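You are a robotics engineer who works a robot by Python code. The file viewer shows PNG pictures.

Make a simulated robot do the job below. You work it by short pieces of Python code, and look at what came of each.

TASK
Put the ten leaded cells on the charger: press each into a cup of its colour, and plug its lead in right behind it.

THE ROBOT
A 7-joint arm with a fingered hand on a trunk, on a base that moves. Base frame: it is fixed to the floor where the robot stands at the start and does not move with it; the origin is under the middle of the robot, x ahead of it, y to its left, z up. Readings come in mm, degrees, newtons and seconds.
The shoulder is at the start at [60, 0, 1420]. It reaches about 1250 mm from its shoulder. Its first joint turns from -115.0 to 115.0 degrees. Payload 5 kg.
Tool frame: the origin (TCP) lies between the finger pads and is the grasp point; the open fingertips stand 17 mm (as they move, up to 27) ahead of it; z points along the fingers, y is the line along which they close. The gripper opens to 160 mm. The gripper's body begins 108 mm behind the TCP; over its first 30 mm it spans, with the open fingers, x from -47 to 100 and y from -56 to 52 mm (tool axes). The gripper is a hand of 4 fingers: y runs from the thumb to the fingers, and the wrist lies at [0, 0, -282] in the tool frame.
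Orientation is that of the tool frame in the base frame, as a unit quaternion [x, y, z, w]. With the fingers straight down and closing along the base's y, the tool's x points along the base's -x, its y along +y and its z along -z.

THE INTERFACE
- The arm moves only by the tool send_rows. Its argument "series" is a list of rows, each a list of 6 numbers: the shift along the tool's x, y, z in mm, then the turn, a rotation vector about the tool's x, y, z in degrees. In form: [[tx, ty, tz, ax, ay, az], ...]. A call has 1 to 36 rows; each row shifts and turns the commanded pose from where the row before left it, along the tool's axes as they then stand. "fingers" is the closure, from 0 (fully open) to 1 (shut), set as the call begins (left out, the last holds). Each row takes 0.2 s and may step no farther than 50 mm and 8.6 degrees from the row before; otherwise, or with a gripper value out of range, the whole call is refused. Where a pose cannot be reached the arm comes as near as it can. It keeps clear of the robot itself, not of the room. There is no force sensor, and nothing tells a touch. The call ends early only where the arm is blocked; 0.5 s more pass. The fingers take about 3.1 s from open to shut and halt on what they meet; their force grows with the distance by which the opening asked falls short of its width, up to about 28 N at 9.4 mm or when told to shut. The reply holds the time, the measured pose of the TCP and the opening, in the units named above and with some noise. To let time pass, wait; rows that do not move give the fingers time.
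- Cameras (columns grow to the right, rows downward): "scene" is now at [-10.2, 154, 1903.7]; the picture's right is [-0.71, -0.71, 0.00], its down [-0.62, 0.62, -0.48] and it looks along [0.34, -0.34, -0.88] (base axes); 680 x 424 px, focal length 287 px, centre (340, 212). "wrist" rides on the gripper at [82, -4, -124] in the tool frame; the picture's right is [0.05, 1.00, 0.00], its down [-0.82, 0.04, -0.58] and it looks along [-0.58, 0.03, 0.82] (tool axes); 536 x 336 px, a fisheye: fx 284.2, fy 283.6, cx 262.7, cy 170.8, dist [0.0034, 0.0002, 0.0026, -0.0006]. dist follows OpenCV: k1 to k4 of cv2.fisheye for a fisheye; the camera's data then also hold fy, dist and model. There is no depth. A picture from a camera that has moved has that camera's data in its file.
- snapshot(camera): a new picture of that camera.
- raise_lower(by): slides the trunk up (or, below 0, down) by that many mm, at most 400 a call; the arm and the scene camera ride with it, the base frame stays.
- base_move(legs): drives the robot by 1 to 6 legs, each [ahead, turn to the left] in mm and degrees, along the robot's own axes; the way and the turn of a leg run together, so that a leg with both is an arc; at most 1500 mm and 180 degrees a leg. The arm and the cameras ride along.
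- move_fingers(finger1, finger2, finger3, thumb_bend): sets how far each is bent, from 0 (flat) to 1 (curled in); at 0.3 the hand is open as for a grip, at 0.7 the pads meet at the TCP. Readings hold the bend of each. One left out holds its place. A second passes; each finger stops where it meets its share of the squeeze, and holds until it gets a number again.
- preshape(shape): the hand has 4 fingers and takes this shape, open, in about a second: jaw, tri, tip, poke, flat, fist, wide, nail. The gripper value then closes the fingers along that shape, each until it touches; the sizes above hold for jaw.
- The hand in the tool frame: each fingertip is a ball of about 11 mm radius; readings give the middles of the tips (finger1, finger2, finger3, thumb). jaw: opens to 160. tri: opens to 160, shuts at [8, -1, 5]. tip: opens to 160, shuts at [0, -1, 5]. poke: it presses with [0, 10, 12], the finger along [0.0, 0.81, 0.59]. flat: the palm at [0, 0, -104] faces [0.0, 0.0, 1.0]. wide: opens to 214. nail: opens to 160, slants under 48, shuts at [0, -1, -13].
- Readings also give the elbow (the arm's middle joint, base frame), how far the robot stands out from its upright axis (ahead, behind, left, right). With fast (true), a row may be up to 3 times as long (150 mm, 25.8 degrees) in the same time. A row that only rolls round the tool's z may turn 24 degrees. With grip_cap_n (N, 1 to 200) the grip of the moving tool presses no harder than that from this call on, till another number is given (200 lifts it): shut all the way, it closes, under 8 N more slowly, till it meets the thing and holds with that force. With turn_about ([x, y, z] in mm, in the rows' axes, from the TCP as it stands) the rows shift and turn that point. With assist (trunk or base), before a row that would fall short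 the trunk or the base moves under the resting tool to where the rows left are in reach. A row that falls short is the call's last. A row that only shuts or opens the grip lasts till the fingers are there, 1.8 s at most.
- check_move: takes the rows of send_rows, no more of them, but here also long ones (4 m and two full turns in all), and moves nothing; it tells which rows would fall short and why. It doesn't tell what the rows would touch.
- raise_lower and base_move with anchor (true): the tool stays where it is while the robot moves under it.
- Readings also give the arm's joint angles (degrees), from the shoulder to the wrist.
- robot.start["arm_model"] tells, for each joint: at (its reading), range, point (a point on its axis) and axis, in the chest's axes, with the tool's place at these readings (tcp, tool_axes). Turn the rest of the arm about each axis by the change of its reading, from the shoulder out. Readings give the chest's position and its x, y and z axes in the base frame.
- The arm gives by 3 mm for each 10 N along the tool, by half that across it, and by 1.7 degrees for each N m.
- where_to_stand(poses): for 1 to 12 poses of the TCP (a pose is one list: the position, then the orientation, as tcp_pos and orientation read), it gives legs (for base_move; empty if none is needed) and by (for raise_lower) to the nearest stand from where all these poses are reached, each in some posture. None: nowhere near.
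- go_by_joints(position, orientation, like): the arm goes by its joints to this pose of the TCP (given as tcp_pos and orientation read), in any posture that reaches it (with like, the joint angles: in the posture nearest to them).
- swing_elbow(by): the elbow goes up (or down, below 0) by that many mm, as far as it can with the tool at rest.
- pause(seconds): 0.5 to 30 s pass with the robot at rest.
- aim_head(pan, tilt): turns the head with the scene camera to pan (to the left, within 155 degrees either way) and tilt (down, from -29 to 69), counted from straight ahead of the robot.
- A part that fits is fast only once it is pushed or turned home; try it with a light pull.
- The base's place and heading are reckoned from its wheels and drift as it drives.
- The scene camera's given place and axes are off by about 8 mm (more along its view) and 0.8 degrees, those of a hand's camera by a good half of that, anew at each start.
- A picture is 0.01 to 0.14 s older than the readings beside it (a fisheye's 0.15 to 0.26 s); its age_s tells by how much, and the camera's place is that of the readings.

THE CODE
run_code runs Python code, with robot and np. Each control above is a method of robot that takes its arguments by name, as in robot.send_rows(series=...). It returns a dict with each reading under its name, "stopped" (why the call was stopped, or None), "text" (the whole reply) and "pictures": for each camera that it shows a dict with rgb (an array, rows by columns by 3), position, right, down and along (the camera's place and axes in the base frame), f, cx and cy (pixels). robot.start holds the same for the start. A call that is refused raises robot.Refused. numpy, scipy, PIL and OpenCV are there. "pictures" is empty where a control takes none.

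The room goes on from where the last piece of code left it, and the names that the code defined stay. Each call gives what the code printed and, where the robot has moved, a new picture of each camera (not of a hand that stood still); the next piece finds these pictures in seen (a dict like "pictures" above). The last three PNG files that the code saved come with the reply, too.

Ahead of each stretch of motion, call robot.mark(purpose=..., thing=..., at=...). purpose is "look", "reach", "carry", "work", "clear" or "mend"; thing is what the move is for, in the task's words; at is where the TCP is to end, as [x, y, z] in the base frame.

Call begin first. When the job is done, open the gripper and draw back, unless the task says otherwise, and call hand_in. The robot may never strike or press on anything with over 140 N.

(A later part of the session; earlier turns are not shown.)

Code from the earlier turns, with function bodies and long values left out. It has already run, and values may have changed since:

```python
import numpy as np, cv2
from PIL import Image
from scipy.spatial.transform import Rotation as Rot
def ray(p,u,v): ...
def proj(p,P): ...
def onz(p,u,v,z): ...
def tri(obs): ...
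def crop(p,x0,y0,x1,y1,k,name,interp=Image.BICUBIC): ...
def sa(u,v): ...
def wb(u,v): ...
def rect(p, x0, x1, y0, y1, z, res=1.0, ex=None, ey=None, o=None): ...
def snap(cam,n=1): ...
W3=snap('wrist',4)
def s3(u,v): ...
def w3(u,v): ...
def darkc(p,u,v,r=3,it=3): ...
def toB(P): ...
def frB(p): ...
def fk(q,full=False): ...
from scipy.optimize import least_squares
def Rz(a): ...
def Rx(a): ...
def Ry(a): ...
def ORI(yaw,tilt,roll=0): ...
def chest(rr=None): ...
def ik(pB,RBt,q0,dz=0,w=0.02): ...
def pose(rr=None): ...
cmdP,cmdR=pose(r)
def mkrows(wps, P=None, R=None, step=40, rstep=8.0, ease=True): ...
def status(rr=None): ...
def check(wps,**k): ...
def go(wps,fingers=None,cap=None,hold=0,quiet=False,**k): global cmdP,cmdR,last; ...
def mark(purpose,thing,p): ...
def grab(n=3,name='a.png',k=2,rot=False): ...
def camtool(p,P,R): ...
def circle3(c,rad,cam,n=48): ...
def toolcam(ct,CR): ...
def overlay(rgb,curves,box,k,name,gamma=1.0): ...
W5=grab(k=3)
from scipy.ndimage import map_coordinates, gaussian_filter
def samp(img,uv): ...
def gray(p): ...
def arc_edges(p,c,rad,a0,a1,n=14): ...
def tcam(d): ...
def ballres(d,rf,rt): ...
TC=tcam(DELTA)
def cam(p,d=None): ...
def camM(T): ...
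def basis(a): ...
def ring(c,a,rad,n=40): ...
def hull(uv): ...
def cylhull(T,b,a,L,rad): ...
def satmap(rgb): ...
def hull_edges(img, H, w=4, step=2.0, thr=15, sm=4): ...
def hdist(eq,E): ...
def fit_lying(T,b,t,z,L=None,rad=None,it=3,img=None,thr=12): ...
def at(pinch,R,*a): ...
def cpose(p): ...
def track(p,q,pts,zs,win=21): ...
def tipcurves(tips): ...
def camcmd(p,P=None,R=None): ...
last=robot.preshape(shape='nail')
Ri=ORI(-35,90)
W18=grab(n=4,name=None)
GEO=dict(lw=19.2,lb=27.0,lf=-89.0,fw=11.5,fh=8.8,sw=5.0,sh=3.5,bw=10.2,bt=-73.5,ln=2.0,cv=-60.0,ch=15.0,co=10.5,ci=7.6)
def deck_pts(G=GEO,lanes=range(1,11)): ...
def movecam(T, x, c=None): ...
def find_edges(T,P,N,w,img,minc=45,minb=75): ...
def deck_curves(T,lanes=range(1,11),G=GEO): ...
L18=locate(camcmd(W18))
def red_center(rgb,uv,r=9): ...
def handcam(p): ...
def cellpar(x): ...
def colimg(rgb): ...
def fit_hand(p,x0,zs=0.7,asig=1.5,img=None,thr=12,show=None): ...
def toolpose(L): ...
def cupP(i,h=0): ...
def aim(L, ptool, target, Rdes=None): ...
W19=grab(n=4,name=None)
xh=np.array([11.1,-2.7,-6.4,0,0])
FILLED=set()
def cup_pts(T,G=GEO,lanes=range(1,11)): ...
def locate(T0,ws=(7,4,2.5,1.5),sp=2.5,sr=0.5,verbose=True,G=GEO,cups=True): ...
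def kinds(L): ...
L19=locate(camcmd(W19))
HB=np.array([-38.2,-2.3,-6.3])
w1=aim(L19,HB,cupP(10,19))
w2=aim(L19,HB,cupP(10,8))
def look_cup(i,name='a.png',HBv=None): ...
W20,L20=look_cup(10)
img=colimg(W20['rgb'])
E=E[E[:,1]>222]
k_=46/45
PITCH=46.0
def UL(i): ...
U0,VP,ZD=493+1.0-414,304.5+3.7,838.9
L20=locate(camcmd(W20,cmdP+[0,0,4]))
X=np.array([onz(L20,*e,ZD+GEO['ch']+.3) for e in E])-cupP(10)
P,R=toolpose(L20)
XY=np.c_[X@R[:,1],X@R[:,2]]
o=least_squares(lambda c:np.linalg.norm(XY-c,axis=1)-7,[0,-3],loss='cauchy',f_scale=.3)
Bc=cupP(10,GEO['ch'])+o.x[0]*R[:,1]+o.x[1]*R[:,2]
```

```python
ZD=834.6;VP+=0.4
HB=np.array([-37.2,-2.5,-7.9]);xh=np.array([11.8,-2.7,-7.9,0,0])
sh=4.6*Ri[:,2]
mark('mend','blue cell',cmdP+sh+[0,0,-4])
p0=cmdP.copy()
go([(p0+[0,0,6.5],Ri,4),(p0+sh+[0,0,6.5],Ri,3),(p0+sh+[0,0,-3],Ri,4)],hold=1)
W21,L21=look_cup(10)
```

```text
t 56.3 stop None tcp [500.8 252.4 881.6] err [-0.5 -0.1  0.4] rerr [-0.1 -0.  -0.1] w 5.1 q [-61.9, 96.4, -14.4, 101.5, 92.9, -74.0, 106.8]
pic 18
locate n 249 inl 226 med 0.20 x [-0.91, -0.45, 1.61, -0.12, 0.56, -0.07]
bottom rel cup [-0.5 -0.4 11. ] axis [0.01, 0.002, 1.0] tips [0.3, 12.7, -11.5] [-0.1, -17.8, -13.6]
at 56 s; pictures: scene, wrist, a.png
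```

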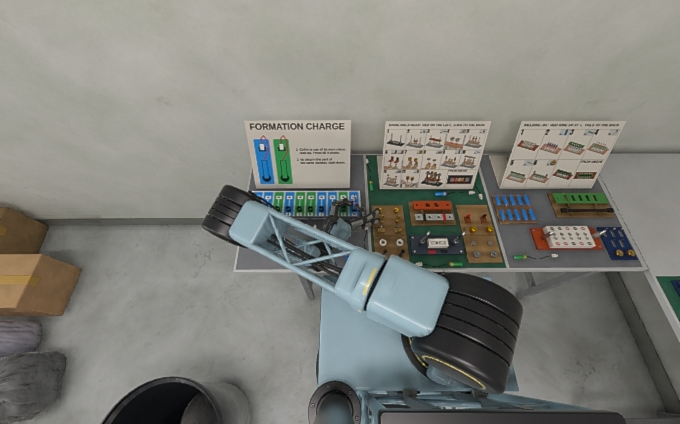

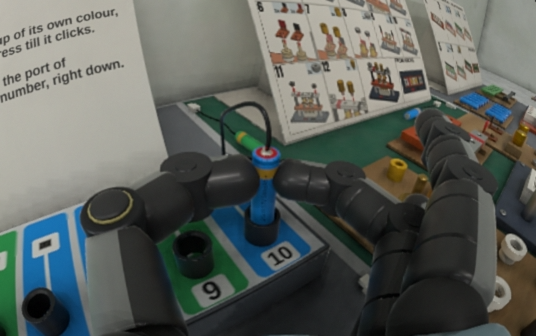

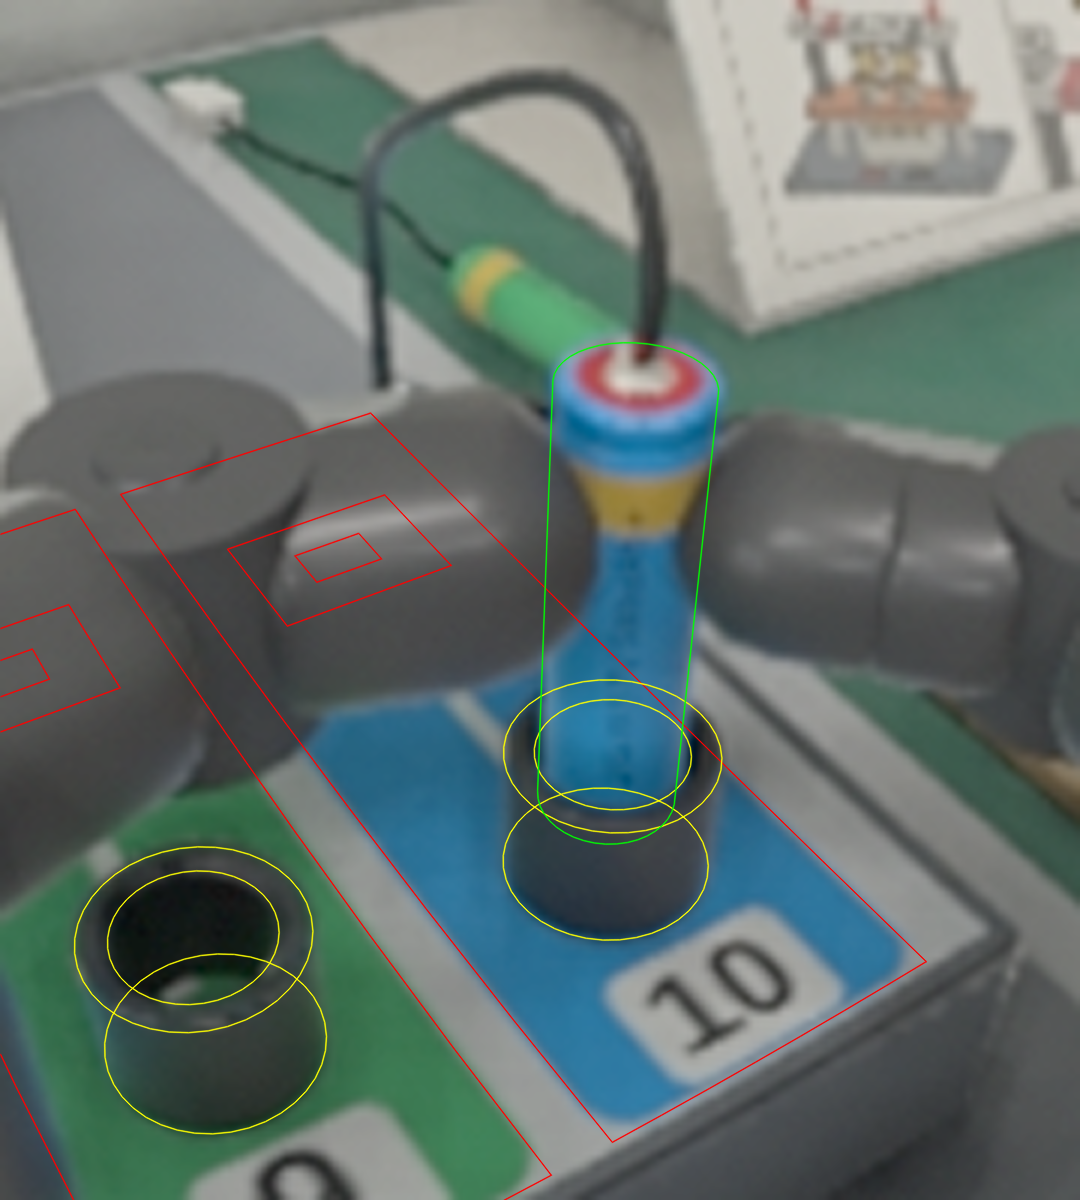

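```python
mark('work','blue cell',cmdP+[0,0,-13])
go([(cmdP+[0.2,0.2,-13],Ri,3)],hold=1)
W22,L22=look_cup(10)
print(red_center(W21['rgb'],proj(TC,xh[:3])),red_center(W22['rgb'],proj(TC,xh[:3])))
```

```text
t 57.8 stop None tcp [501.5 252.6 870.2] err [-0.  -0.1  2. ] rerr [-0.   0.1 -0.2] w 5.0 q [-58.6, 97.5, -11.8, 99.3, 90.7, -77.5, 106.5]
pic 19
locate n 238 inl 217 med 0.21 x [-0.36, -0.07, 2.03, -0.13, 0.79, -0.07]
bottom rel cup [ 0.1  0.2 -1.6] axis [0.014, 0.002, 1.0] tips [0.3, 12.7, -11.5] [-0.4, -15.8, -13.7]
[265.8 152.9] [265.7 152.2]
at 58 s; pictures: scene, wrist, a.png
```

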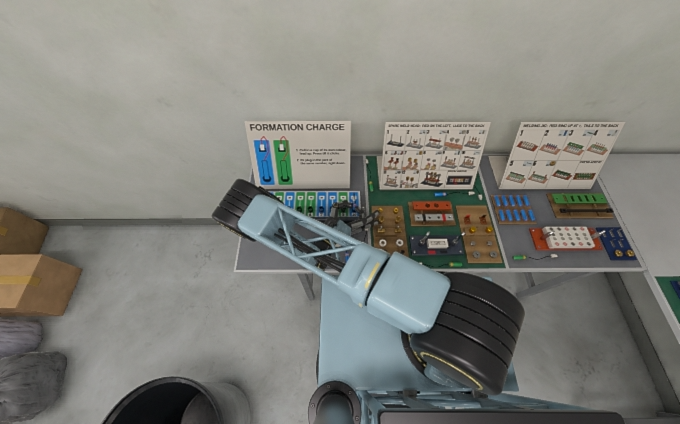

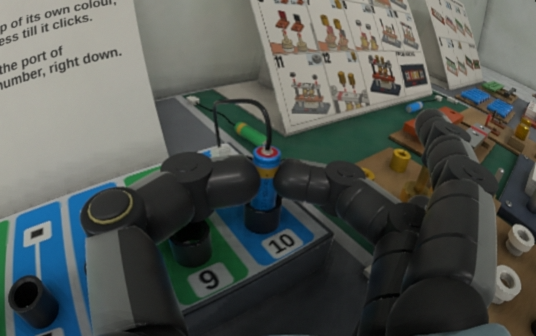

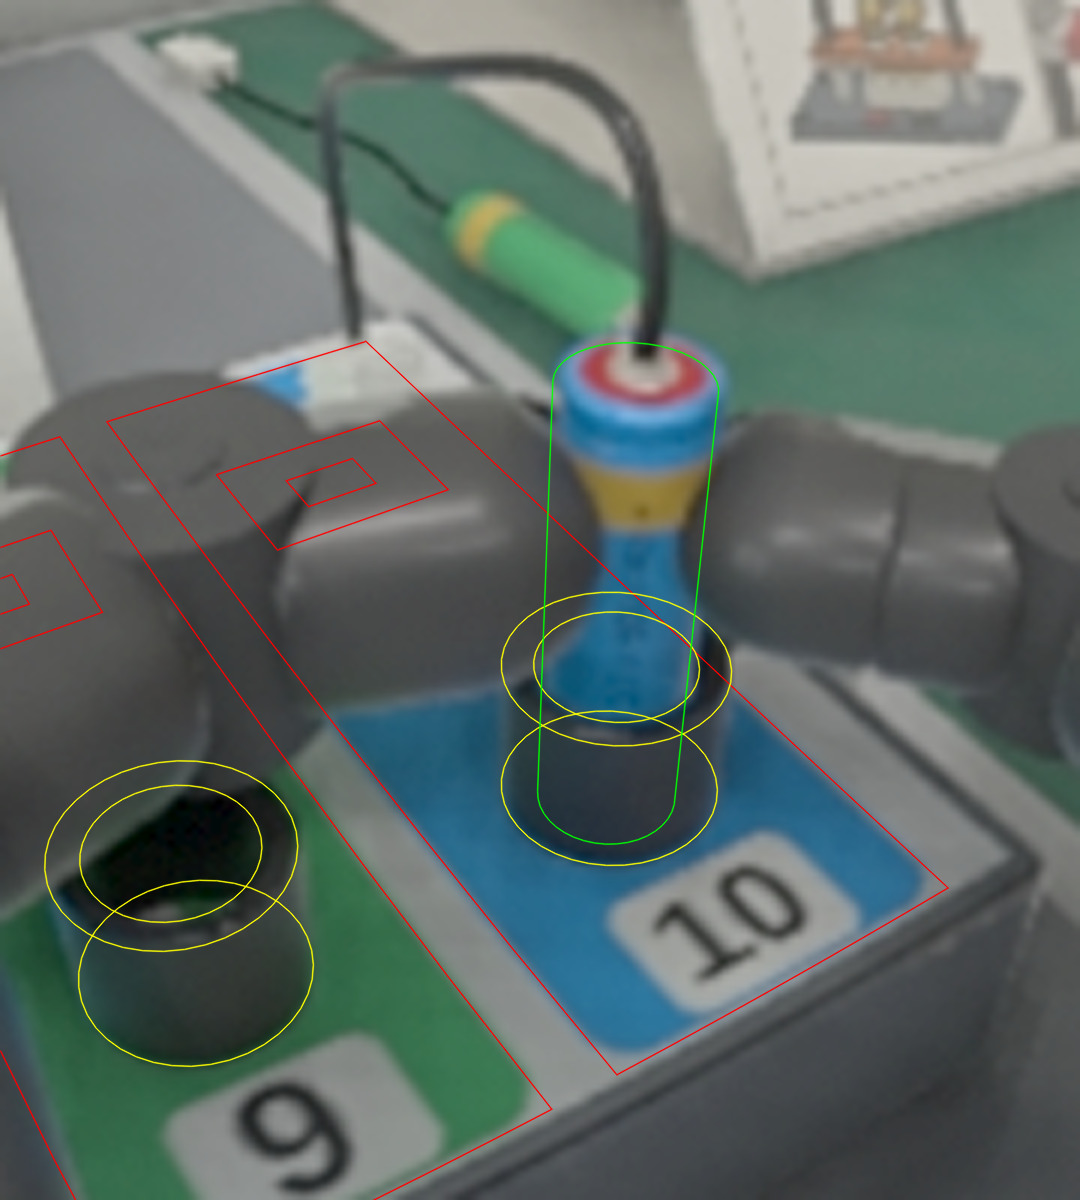

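```python
def celltop(p,L,i):
    rc=red_center(p['rgb'],proj(TC,xh[:3]));o,d=ray(L,*rc);c=cupP(i)
    t=((c-o)[:2]@d[:2])/(d[:2]@d[:2]);X=o+t*d;print('red',rc,'top rel cup',X-c);return X-c
celltop(W21,L21,10);celltop(W22,L22,10)
go([(cmdP+[0,0,-2.5],Ri,3)],hold=1)
W23,L23=look_cup(10);celltop(W23,L23,10)
go([(cmdP+[0,0,5.0],Ri,3)],hold=1)
W24,L24=look_cup(10,'b.png');celltop(W24,L24,10)
```

```text
red [265.8 152.9] top rel cup [ 0.  -0.  60.3]
red [265.7 152.2] top rel cup [ 0.2 -0.2 48.7]
t 58.2 stop None tcp [500.5 252.3 870.2] err [-1.1 -0.3  4.5] rerr [ 0. -0.  0.] w 4.9 q [-58.6, 97.6, -11.8, 99.2, 90.6, -77.6, 106.6]
pic 20
locate n 238 inl 205 med 0.21 x [-0.4, 0.14, 4.0, -0.01, 0.72, 0.03]
bottom rel cup [ 0.1  0.5 -2.1] axis [0.013, 0.0, 1.0] tips [0.3, 12.7, -11.5] [0.7, -17.9, -13.6]
red [265.7 151.6] top rel cup [ 0.1 -0.1 48.6]
t 59.1 stop None tcp [500.8 252.1 869.8] err [-0.7 -0.5 -0.9] rerr [-0.2  0.1  0. ] w 4.8 q [-58.6, 97.3, -11.7, 99.5, 90.6, -77.5, 106.5]
pic 21
locate n 245 inl 222 med 0.21 x [-0.3, -0.55, -0.28, -0.27, 0.76, -0.01]
bottom rel cup [ 0.2 -0.4 -1.4] axis [0.013, 0.005, 1.0] tips [0.3, 12.7, -11.5] [-0.3, -15.6, -14.3]
red [265.8 152.5] top rel cup [ 0.5 -0.4 48.6]
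at 59 s; pictures: scene, wrist, a.png, b.png
```

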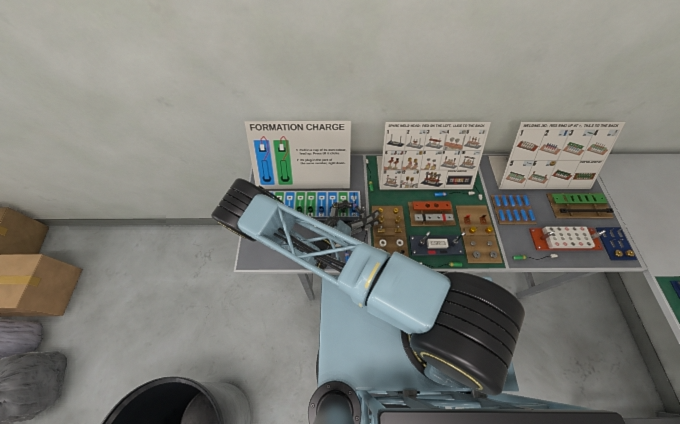

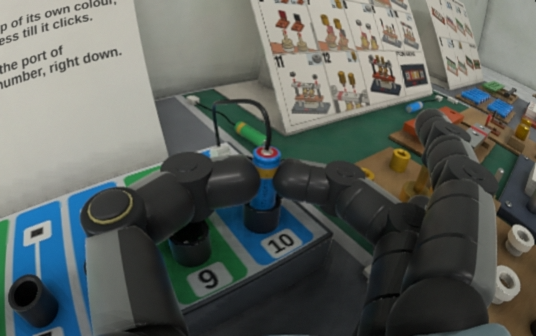

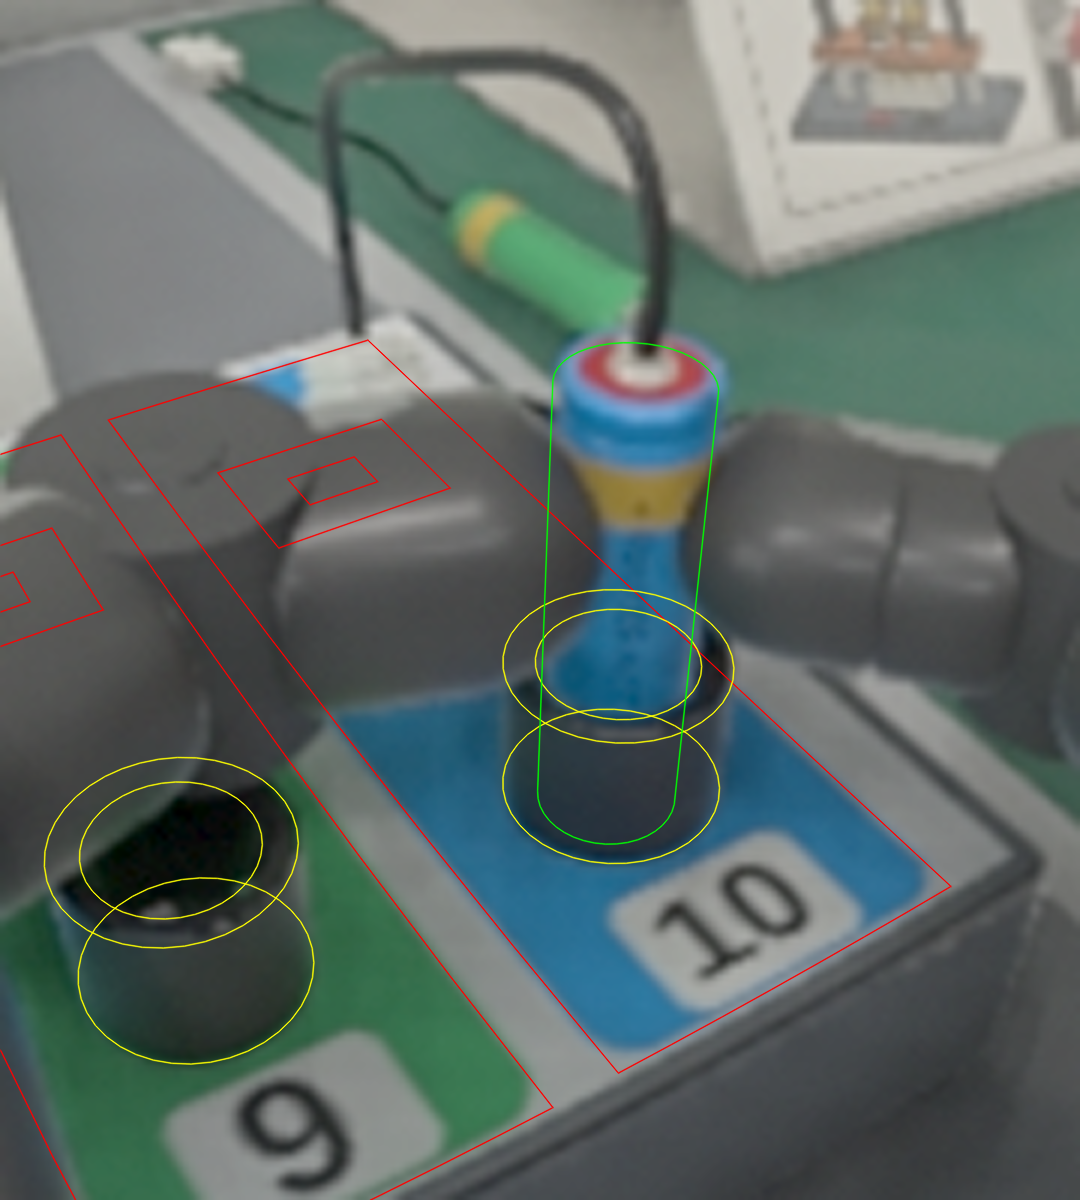

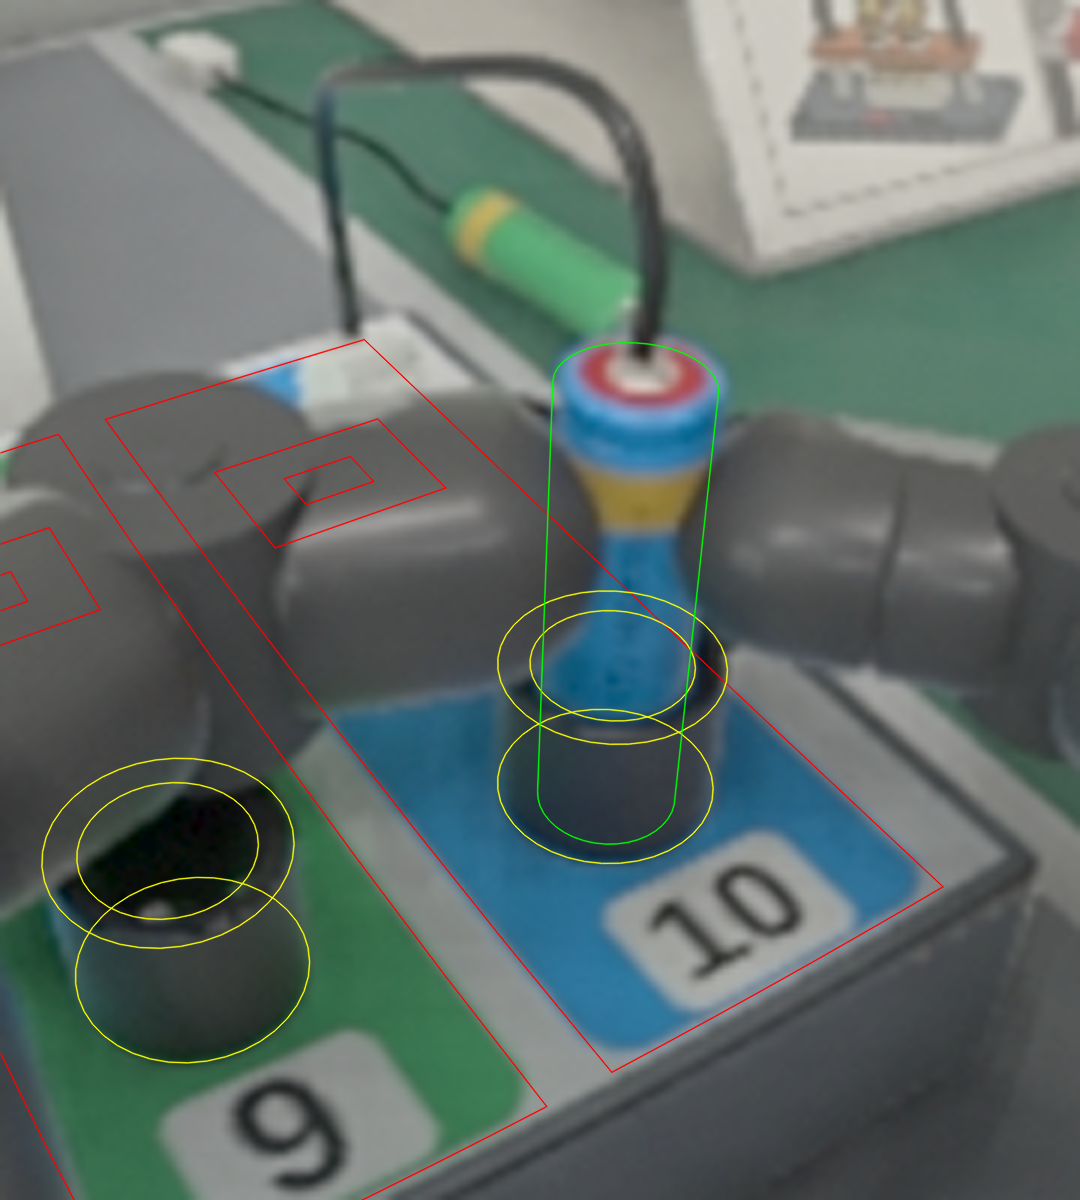

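```python
FILLED.add(10)
p0=cmdP+[0,0,-1.5]
pe=p0-45*Ri[:,2]+[0,0,45]
mark('clear','blue cell',pe)
go([(p0,Ri)],fingers=0.82,cap=200,hold=3,quiet=True)
print(last['width'],last['fingertips'])
go([(p0-22*Ri[:,2]+[0,0,8],Ri,12),(pe,ORI(-35,75),15)],hold=1)
W25=grab(n=4,name=None);L25=locate(camcmd(W25))
crop(W25,170,70,350,260,6,'a.png',Image.LANCZOS)
Image.fromarray(np.hstack([rect(locate(camcmd(W18,np.array([440,205,985.]),Ri)),425,470,165,215,802,0.08),rect(cam(W5),310,355,160,210,802,0.08)])).save('b.png')
```

```text
24.8 [[30.4, 110.1, -3.8], [0.8, 24.7, -12.1], [-29.8, 114.7, -6.9], [-0.3, -28.4, -14.7]]
t 62.5 stop None tcp [475.2 215.6 914.2] err [-0.5 -0.2  0. ] rerr [ 0.2  0.  -0.1] w 29.4 q [-57.9, 83.5, -7.5, 114.4, 83.9, -68.4, 109.2]
pic 22
locate n 393 inl 374 med 0.19 x [-0.08, -1.43, 0.09, -0.03, 0.44, -0.2]
locate n 545 inl 531 med 0.10 x [0.2, -0.28, 0.43, -0.02, 0.5, -0.14]
at 62 s; pictures: scene, wrist, a.png, b.png
```

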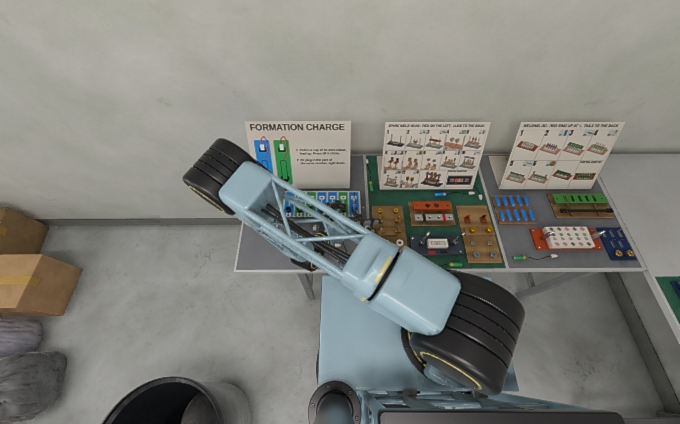

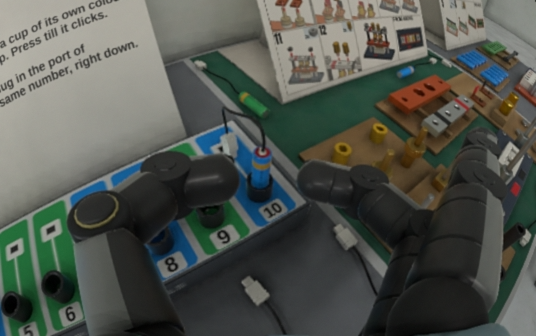

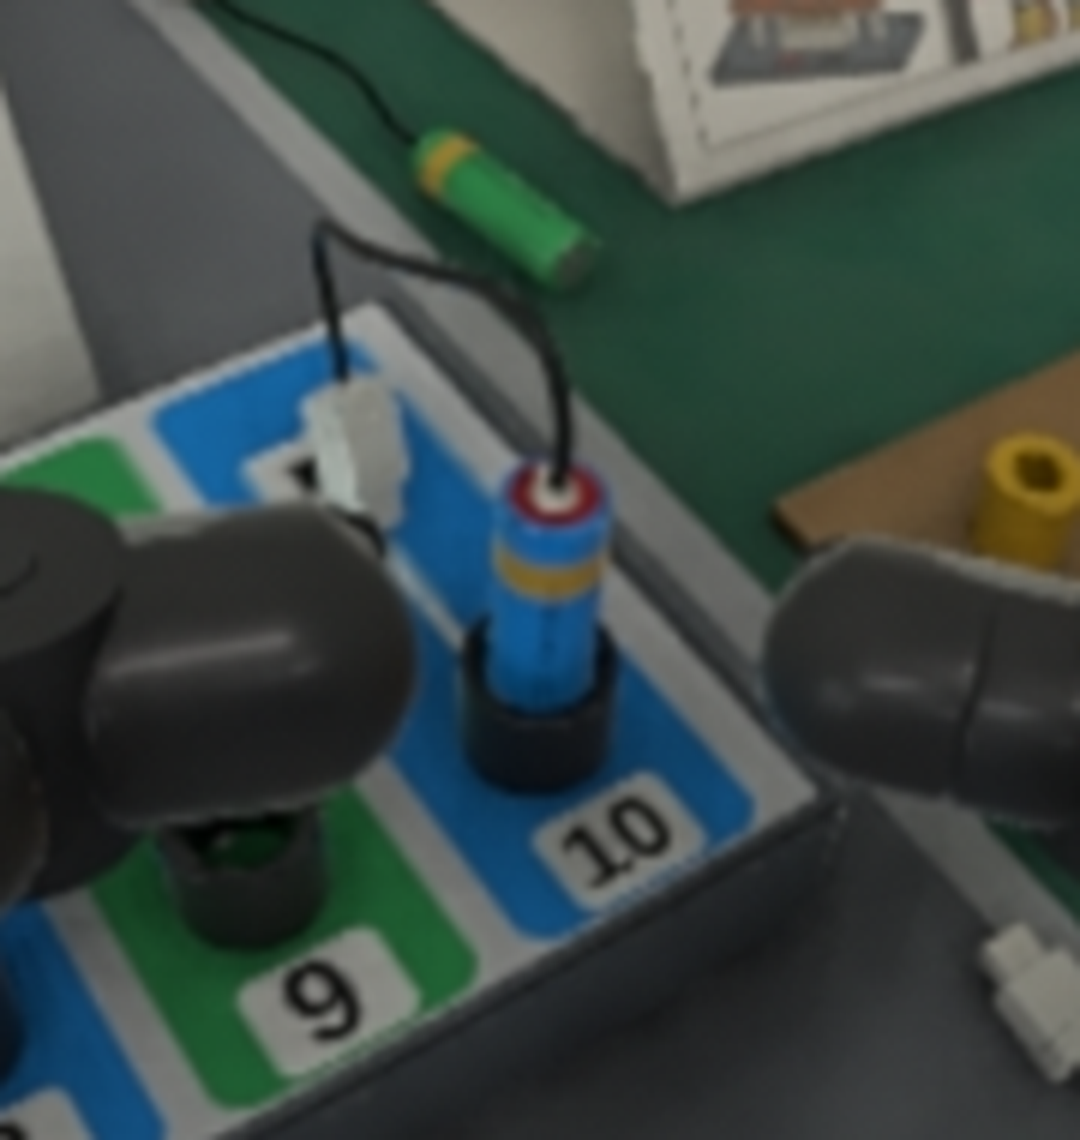

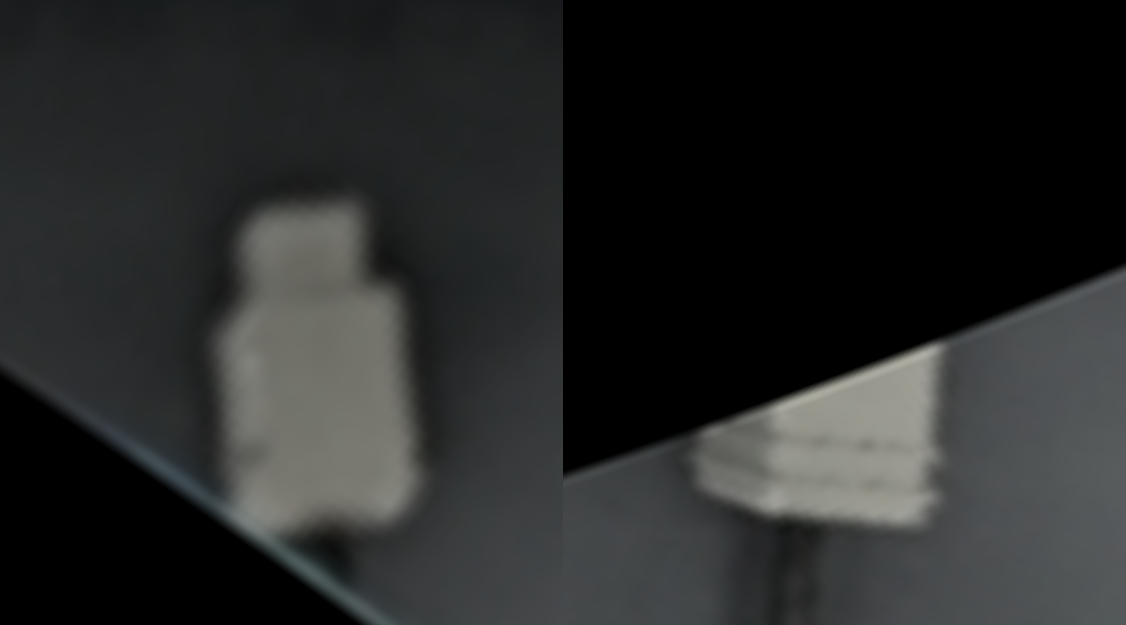

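```python
# plug frame: origin at the shoulder centre, z along the plug towards the lead, x the wide way, y the thin way
PD=np.array([12.,8.,16.,8.,5.,8.5])
def boxes(c,R,D=None):
    D=PD if D is None else D
    sg=np.array([[a,b,k] for a in(-1,1) for b in(-1,1) for k in(0,1)],float)
    return c+(sg*[D[0]/2,D[1]/2,D[2]])@R.T, c+(sg*[D[3]/2,D[4]/2,-D[5]])@R.T
BE=[(0,1),(2,3),(4,5),(6,7),(0,2),(1,3),(4,6),(5,7),(0,4),(1,5),(2,6),(3,7)]
FACES=[((0,1,3,2),(-1,0,0)),((4,5,7,6),(1,0,0)),((0,1,5,4),(0,-1,0)),((2,3,7,6),(0,1,0)),((0,2,6,4),(0,0,-1)),((1,3,7,5),(0,0,1))]
def plug_curves(T,c,R,D=None,col=(255,0,0)):
    cv=[]
    for bi,B in enumerate(boxes(c,R,D)):
        uv=proj(T,B);cen=B.mean(0)
        for f,n in FACES:
            fc=B[list(f)].mean(0)
            if (fc-cen)@(T['position']-fc)>0 and not(bi==1 and n==(0,0,-1)): cv.append((uv[list(f)+[f[0]]],col))
    D=PD if D is None else D
    cv.append((proj(T,np.array([c+R[:,2]*D[2],c+R[:,2]*(D[2]+8)])),(0,255,0)))
    return cv
def plug_sd(T,c,R,E,D=None):
    a,b=boxes(c,R,D);return np.minimum(hdist(hull(proj(T,a))[1],E),hdist(hull(proj(T,b))[1],E))
def plug_edges(T,c,R,img,w,thr,D=None):
    a,b=boxes(c,R,D);Ha,ea=hull(proj(T,a));Hb,eb=hull(proj(T,b));out=[]
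    for H,eo in((Ha,eb),(Hb,ea)):
        seg=np.diff(H,axis=0);l=np.linalg.norm(seg,axis=1);cen=H[:-1].mean(0);s_=np.arange(-w,w+.01,.1)
        for i in range(len(l)):
            n=np.array([seg[i][1],-seg[i][0]])/l[i]
            if n@(H[i]-cen)<0:n=-n
            for t in np.arange(.7,l[i]-.6,.8):
                p=H[i]+seg[i]*t/l[i]
                if hdist(eo,p[None])[0]<.5: continue
                v=samp(img,p+s_[:,None]*n);dv=-gaussian_filter(np.gradient(v,.1),4);k=np.argmax(dv)
                if dv[k]>thr and 2<k<len(s_)-3: out.append(p+s_[k]*n)
    return np.array(out)
def lyR(a): return np.array([[-np.sin(a),np.cos(a),0],[0,0,1],[np.cos(a),np.sin(a),0]]).T
L18=locate(camcmd(W18,np.array([440,205,985.]),Ri),verbose=False)
obs=[(L25,(257,292)),(L25,(345,237)),(L18,(279,324.5)),(L18,(348,281))]
x=[]
for T,uv in obs:
    q=onz(T,*uv,801);x+=[q[0],q[1]+5,-np.pi/2]
x=np.r_[x,PD]
for it in range(3):
    Es=[plug_edges(T,np.array([x[3*i],x[3*i+1],797+x[13]/2]),lyR(x[3*i+2]),T['rgb'][...,0].astype(float),3 if it==0 else 1.8,12,x[12:]) for i,(T,uv) in enumerate(obs)]
    o=least_squares(lambda x:np.concatenate([plug_sd(T,np.array([x[3*i],x[3*i+1],797+x[13]/2]),lyR(x[3*i+2]),Es[i],x[12:]) for i,(T,uv) in enumerate(obs)]+[(x[12:]-PD)*.1]),x,loss='cauchy',f_scale=.3);x=o.x
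print(x[:12].reshape(4,3),x[12:])
Image.fromarray(np.hstack([overlay(T['rgb'],plug_curves(T,np.array([x[3*i],x[3*i+1],797+x[13]/2]),lyR(x[3*i+2]),x[12:]),(int(uv[0])-20,min(int(uv[1])-20,296),int(uv[0])+20,min(int(uv[1])+20,336)),10,None,.7) for i,(T,uv) in enumerate(obs)])).save('a.png')
overlay(W25['rgb'],[],(205,100,265,170),16,'b.png',0.8);
```

```text
[[449.3 190.7  -1.5]
 [547.7 185.8  -1.6]
 [450.  190.9  -1.5]
 [553.6 172.8   2.1]] [12.4  7.  16.7  8.5  3.6  7.4]
at 62 s; pictures: a.png, b.png
```

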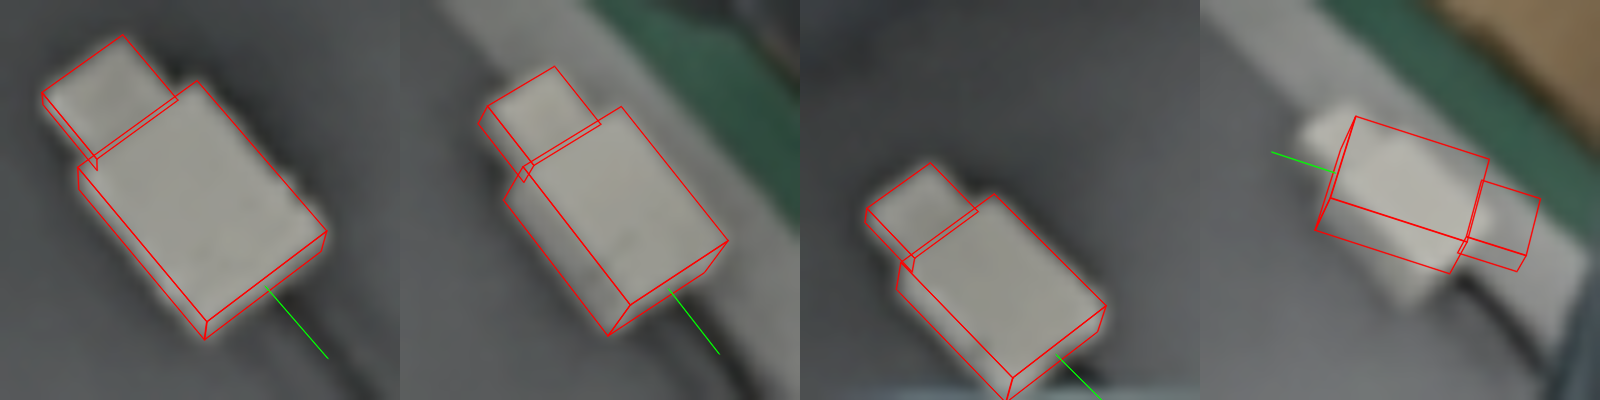

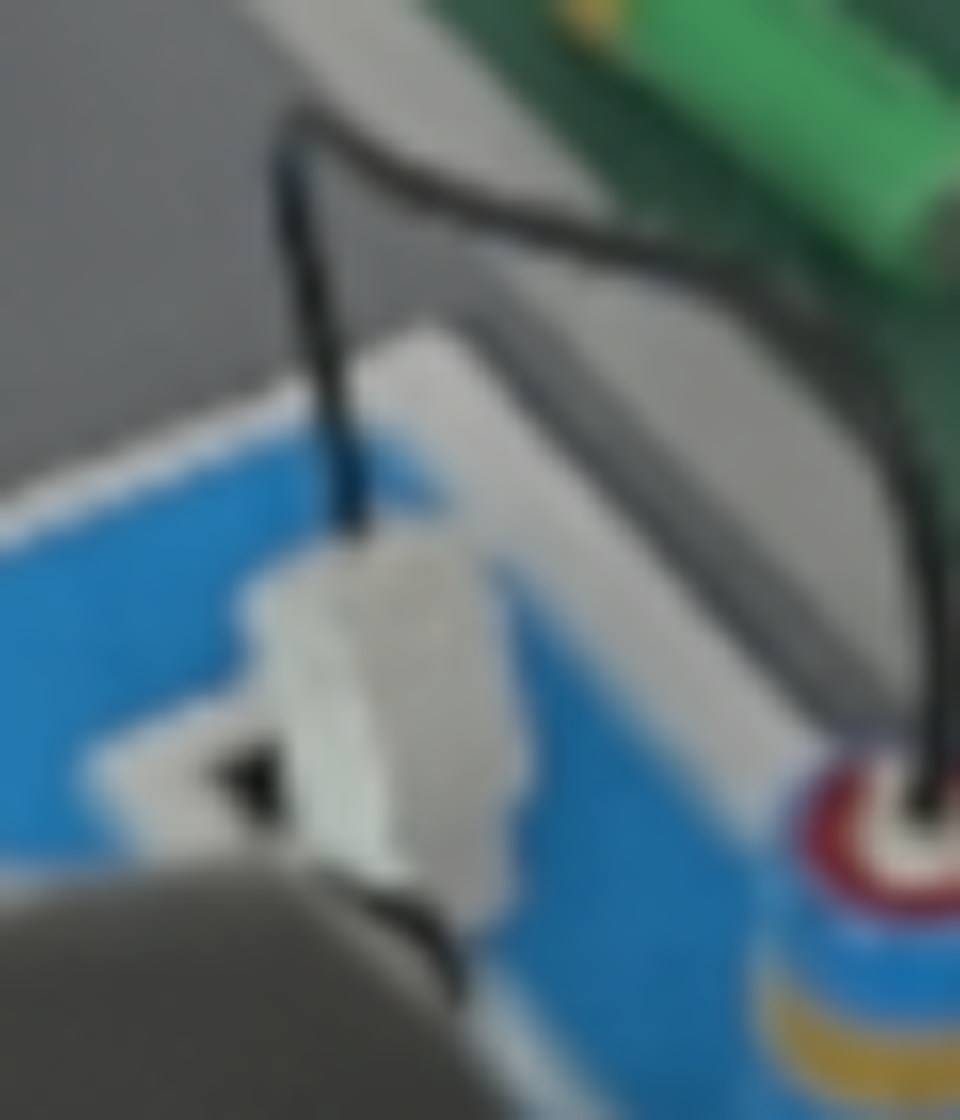

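```python
PD=np.array([12.3,7.8,16.4,8.4,4.6,7.6])
def plugR(yaw,tx,ty): return Rot.from_rotvec(np.radians([tx,ty,0])).as_matrix()@Rz(yaw)
def lowest(c,R): return min(b[:,2].min() for b in boxes(c,R))
def fit_plug(views,x0,contact=True,pts=(),prior=None,ws=(3,2,1.5),thr=8,chan=0):
    # x: shoulder centre (3), yaw, tilt x, tilt y ; pts: (T,uv,local point)
    x=np.array(x0,float)
    for w in ws:
        Es=[]
        for T in views:
            E=plug_edges(T,x[:3],plugR(*x[3:]),T['rgb'][...,chan].astype(float),w,thr)
            if len(E) and T.get('occ') is not None: E=E[~T['occ'](E)]
            Es.append(E)
        def f(x):
            R=plugR(*x[3:]);r_=[plug_sd(T,x[:3],R,E)/.5 for T,E in zip(views,Es) if len(E)]
            for T,uv,l in pts: r_.append((proj(T,x[:3]+R@np.array(l))-uv)/.3)
            if contact: r_.append([(lowest(x[:3],R)-ZD)/.1]*3)
            if prior is not None: r_.append((x-prior[0])/prior[1])
            return np.concatenate(r_)
        o=least_squares(f,x,loss='soft_l1',f_scale=.7);x=o.x
    print('plug',np.round(x,1).tolist(),'n',[len(E) for E in Es],'med %.2f'%(np.median(abs(o.fun))*.5))
    return x,Es
X,e=tri([(L24,218.2,145.3),(L25,226.4,133.6)]);print('top',X-[UL(10),VP,ZD],e)
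print('nose',onz(L25,236.7,156.4,ZD)-[UL(10),VP,ZD])
print('lead',tri([(L24,213.6,104.5),(L25,222.7,107.5)])[0]-[UL(10),VP,ZD])
L25['occ']=lambda E:(E[:,1]>152)&(E[:,0]<234)
xp,Es=fit_plug([L25],[X[0],X[1]-7,ZD+8,0,-25,0],pts=[(L24,(218.2,145.3),(0,0,PD[2])),(L25,(226.4,133.6),(0,0,PD[2]))])
print(xp[:3]-[UL(10),VP,ZD])
overlay(W25['rgb'],plug_curves(L25,xp[:3],plugR(*xp[3:]))+[(e,(255,255,0)) for e in Es[0]],(205,110,255,170),16,'a.png',0.8);
# finger joints in the tool frame (disc faces at x=+12)
def onx(uv,x): o,d=ray(TC,*uv);return o+d*(x-o[0])/d[0]
print('tip shape  f2 dip',onx((333,163),11),'pip',onx((395,210),12),'th dip',onx((213,162),13),'th pip',onx((140,201),15))
print('nail shape f2 dip',onx((345,171),11),'pip',onx((405,213),12),'th dip',onx((185,165),13),'th pip',onx((109,206),15))
print('f1 open', onx((487,141),41),onx((488,178),42))
```

```text
top [ 0.  -8.2 25.4] [0.2, 0.2]
nose [  4.9 -16.5   0. ]
lead [-2.3 -8.7 56. ]
plug [494.6, 295.4, 842.7, -3.1, -17.7, -1.5] n [64] med 0.19
[  0.6 -13.2   8.1]
tip shape  f2 dip [ 11.   31.7 -12.1] pip [ 12.   52.9 -47.8] th dip [ 13.  -27.6 -19.5] th pip [ 15.  -52.3 -52.1]
nail shape f2 dip [ 11.   36.6 -18.7] pip [ 12.   57.3 -49.7] th dip [ 13.  -40.4 -23.1] th pip [ 15.  -64.6 -56.6]
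f1 open [ 41.  108.3 -28.7] [ 42.   78.5 -63.4]
at 62 s; pictures: a.png
```

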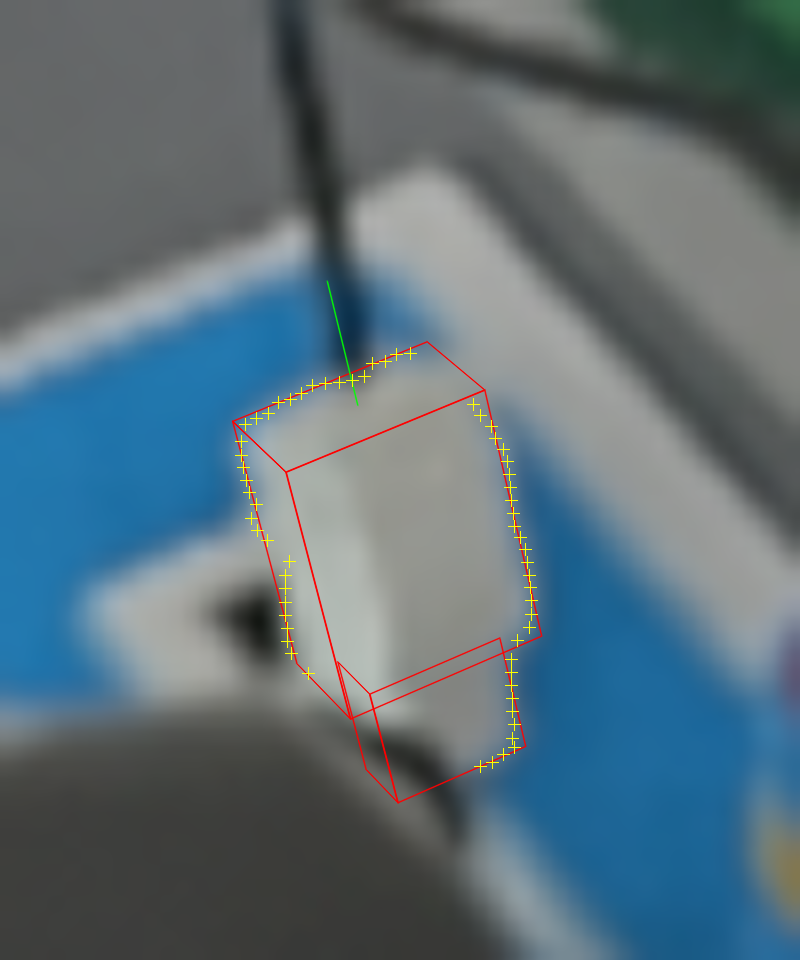

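```python
R180=ORI(180,0)
Rg=plugR(12,-18,0)@R180
top=np.array([UL(10),VP-8.2,ZD+24.0])
hov=at(top-Rg[:,2]*55,Rg)
path=[([470,225,975],ORI(10,35)),([485,275,975],ORI(100,5)),hov]
check(path)
qq=np.array(last['joint angles'])
for p,R in path:
    qq,e=ik(p,R,qq);print(p,qq,round(e,1))
```

```text
31 every row is in reach
fingertips at the last pose, as now bent (base frame): [[755.0, -165.0, 945.0], [698.0, -247.0, 930.0], [792.0, -209.0, 927.0], [658.0, -280.0, 928.0]]
[470, 225, 975] [-27.5  56.7  -6.7 138.2   3.5 -48.8 101.3] 0.0
[485, 275, 975] [  1.6  53.8  16.5 114.5 -32.7  15.5  29.1] 0.0
[493.5 319.2 916.6] [ 13.2  73.   35.3  90.8 -44.1  50.6 -61.2] 0.0
at 62 s; pictures: scene, wrist
```

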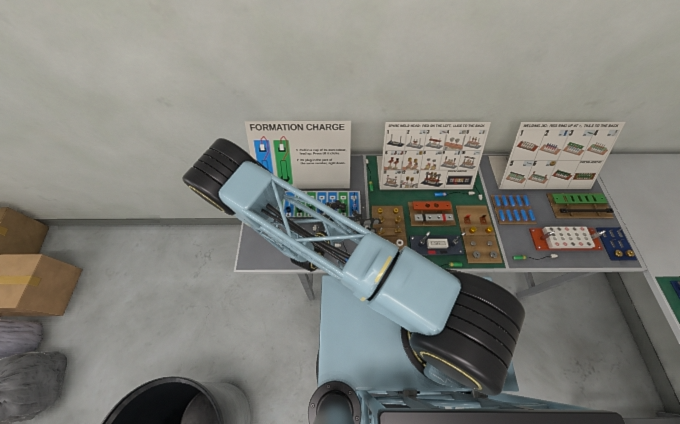

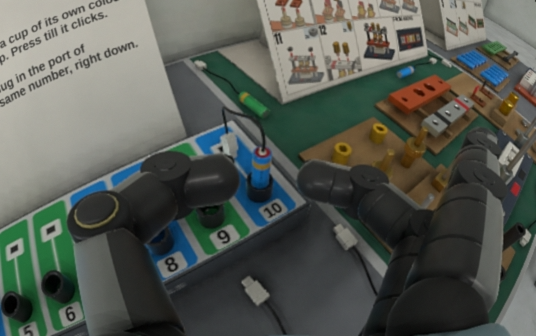

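```python
mark('reach','plug of the cell in cup 10',hov[0])
last=robot.preshape(shape='tip')
go(path,fingers=0.79,hold=1)
print(last['fingertips'],last['bend'],last['elbow'])
W26=grab(n=4,name=None);L26=locate(camcmd(W26))
overlay(W26['rgb'],plug_curves(L26,xp[:3],plugR(*xp[3:]))+deck_curves(L26,[9,10]),(200,20,340,180),8,'a.png',0.8);
crop(W26,200,20,340,180,8,'b.png',Image.LANCZOS)
```

```text
t 70.9 stop None tcp [493.5 320.5 916.3] err [-0.1  1.3 -0.3] rerr [ 0.  -0.2 -0.3] w 33.1 q [-29.0, 69.0, -24.4, 90.7, -142.4, -48.2, 61.4]
[[29.7, 125.0, -15.0], [0.3, 27.0, 6.4], [-30.9, 122.4, -13.2], [-0.2, -29.2, 5.1]] [0.02, 0.62, 0.02, 0.62] [671.4, -73.7, 1558.7]
pic 23
locate n 792 inl 736 med 0.20 x [-2.43, 0.16, -1.81, -0.09, -0.15, -0.35]
at 71 s; pictures: scene, wrist, a.png, b.png
```

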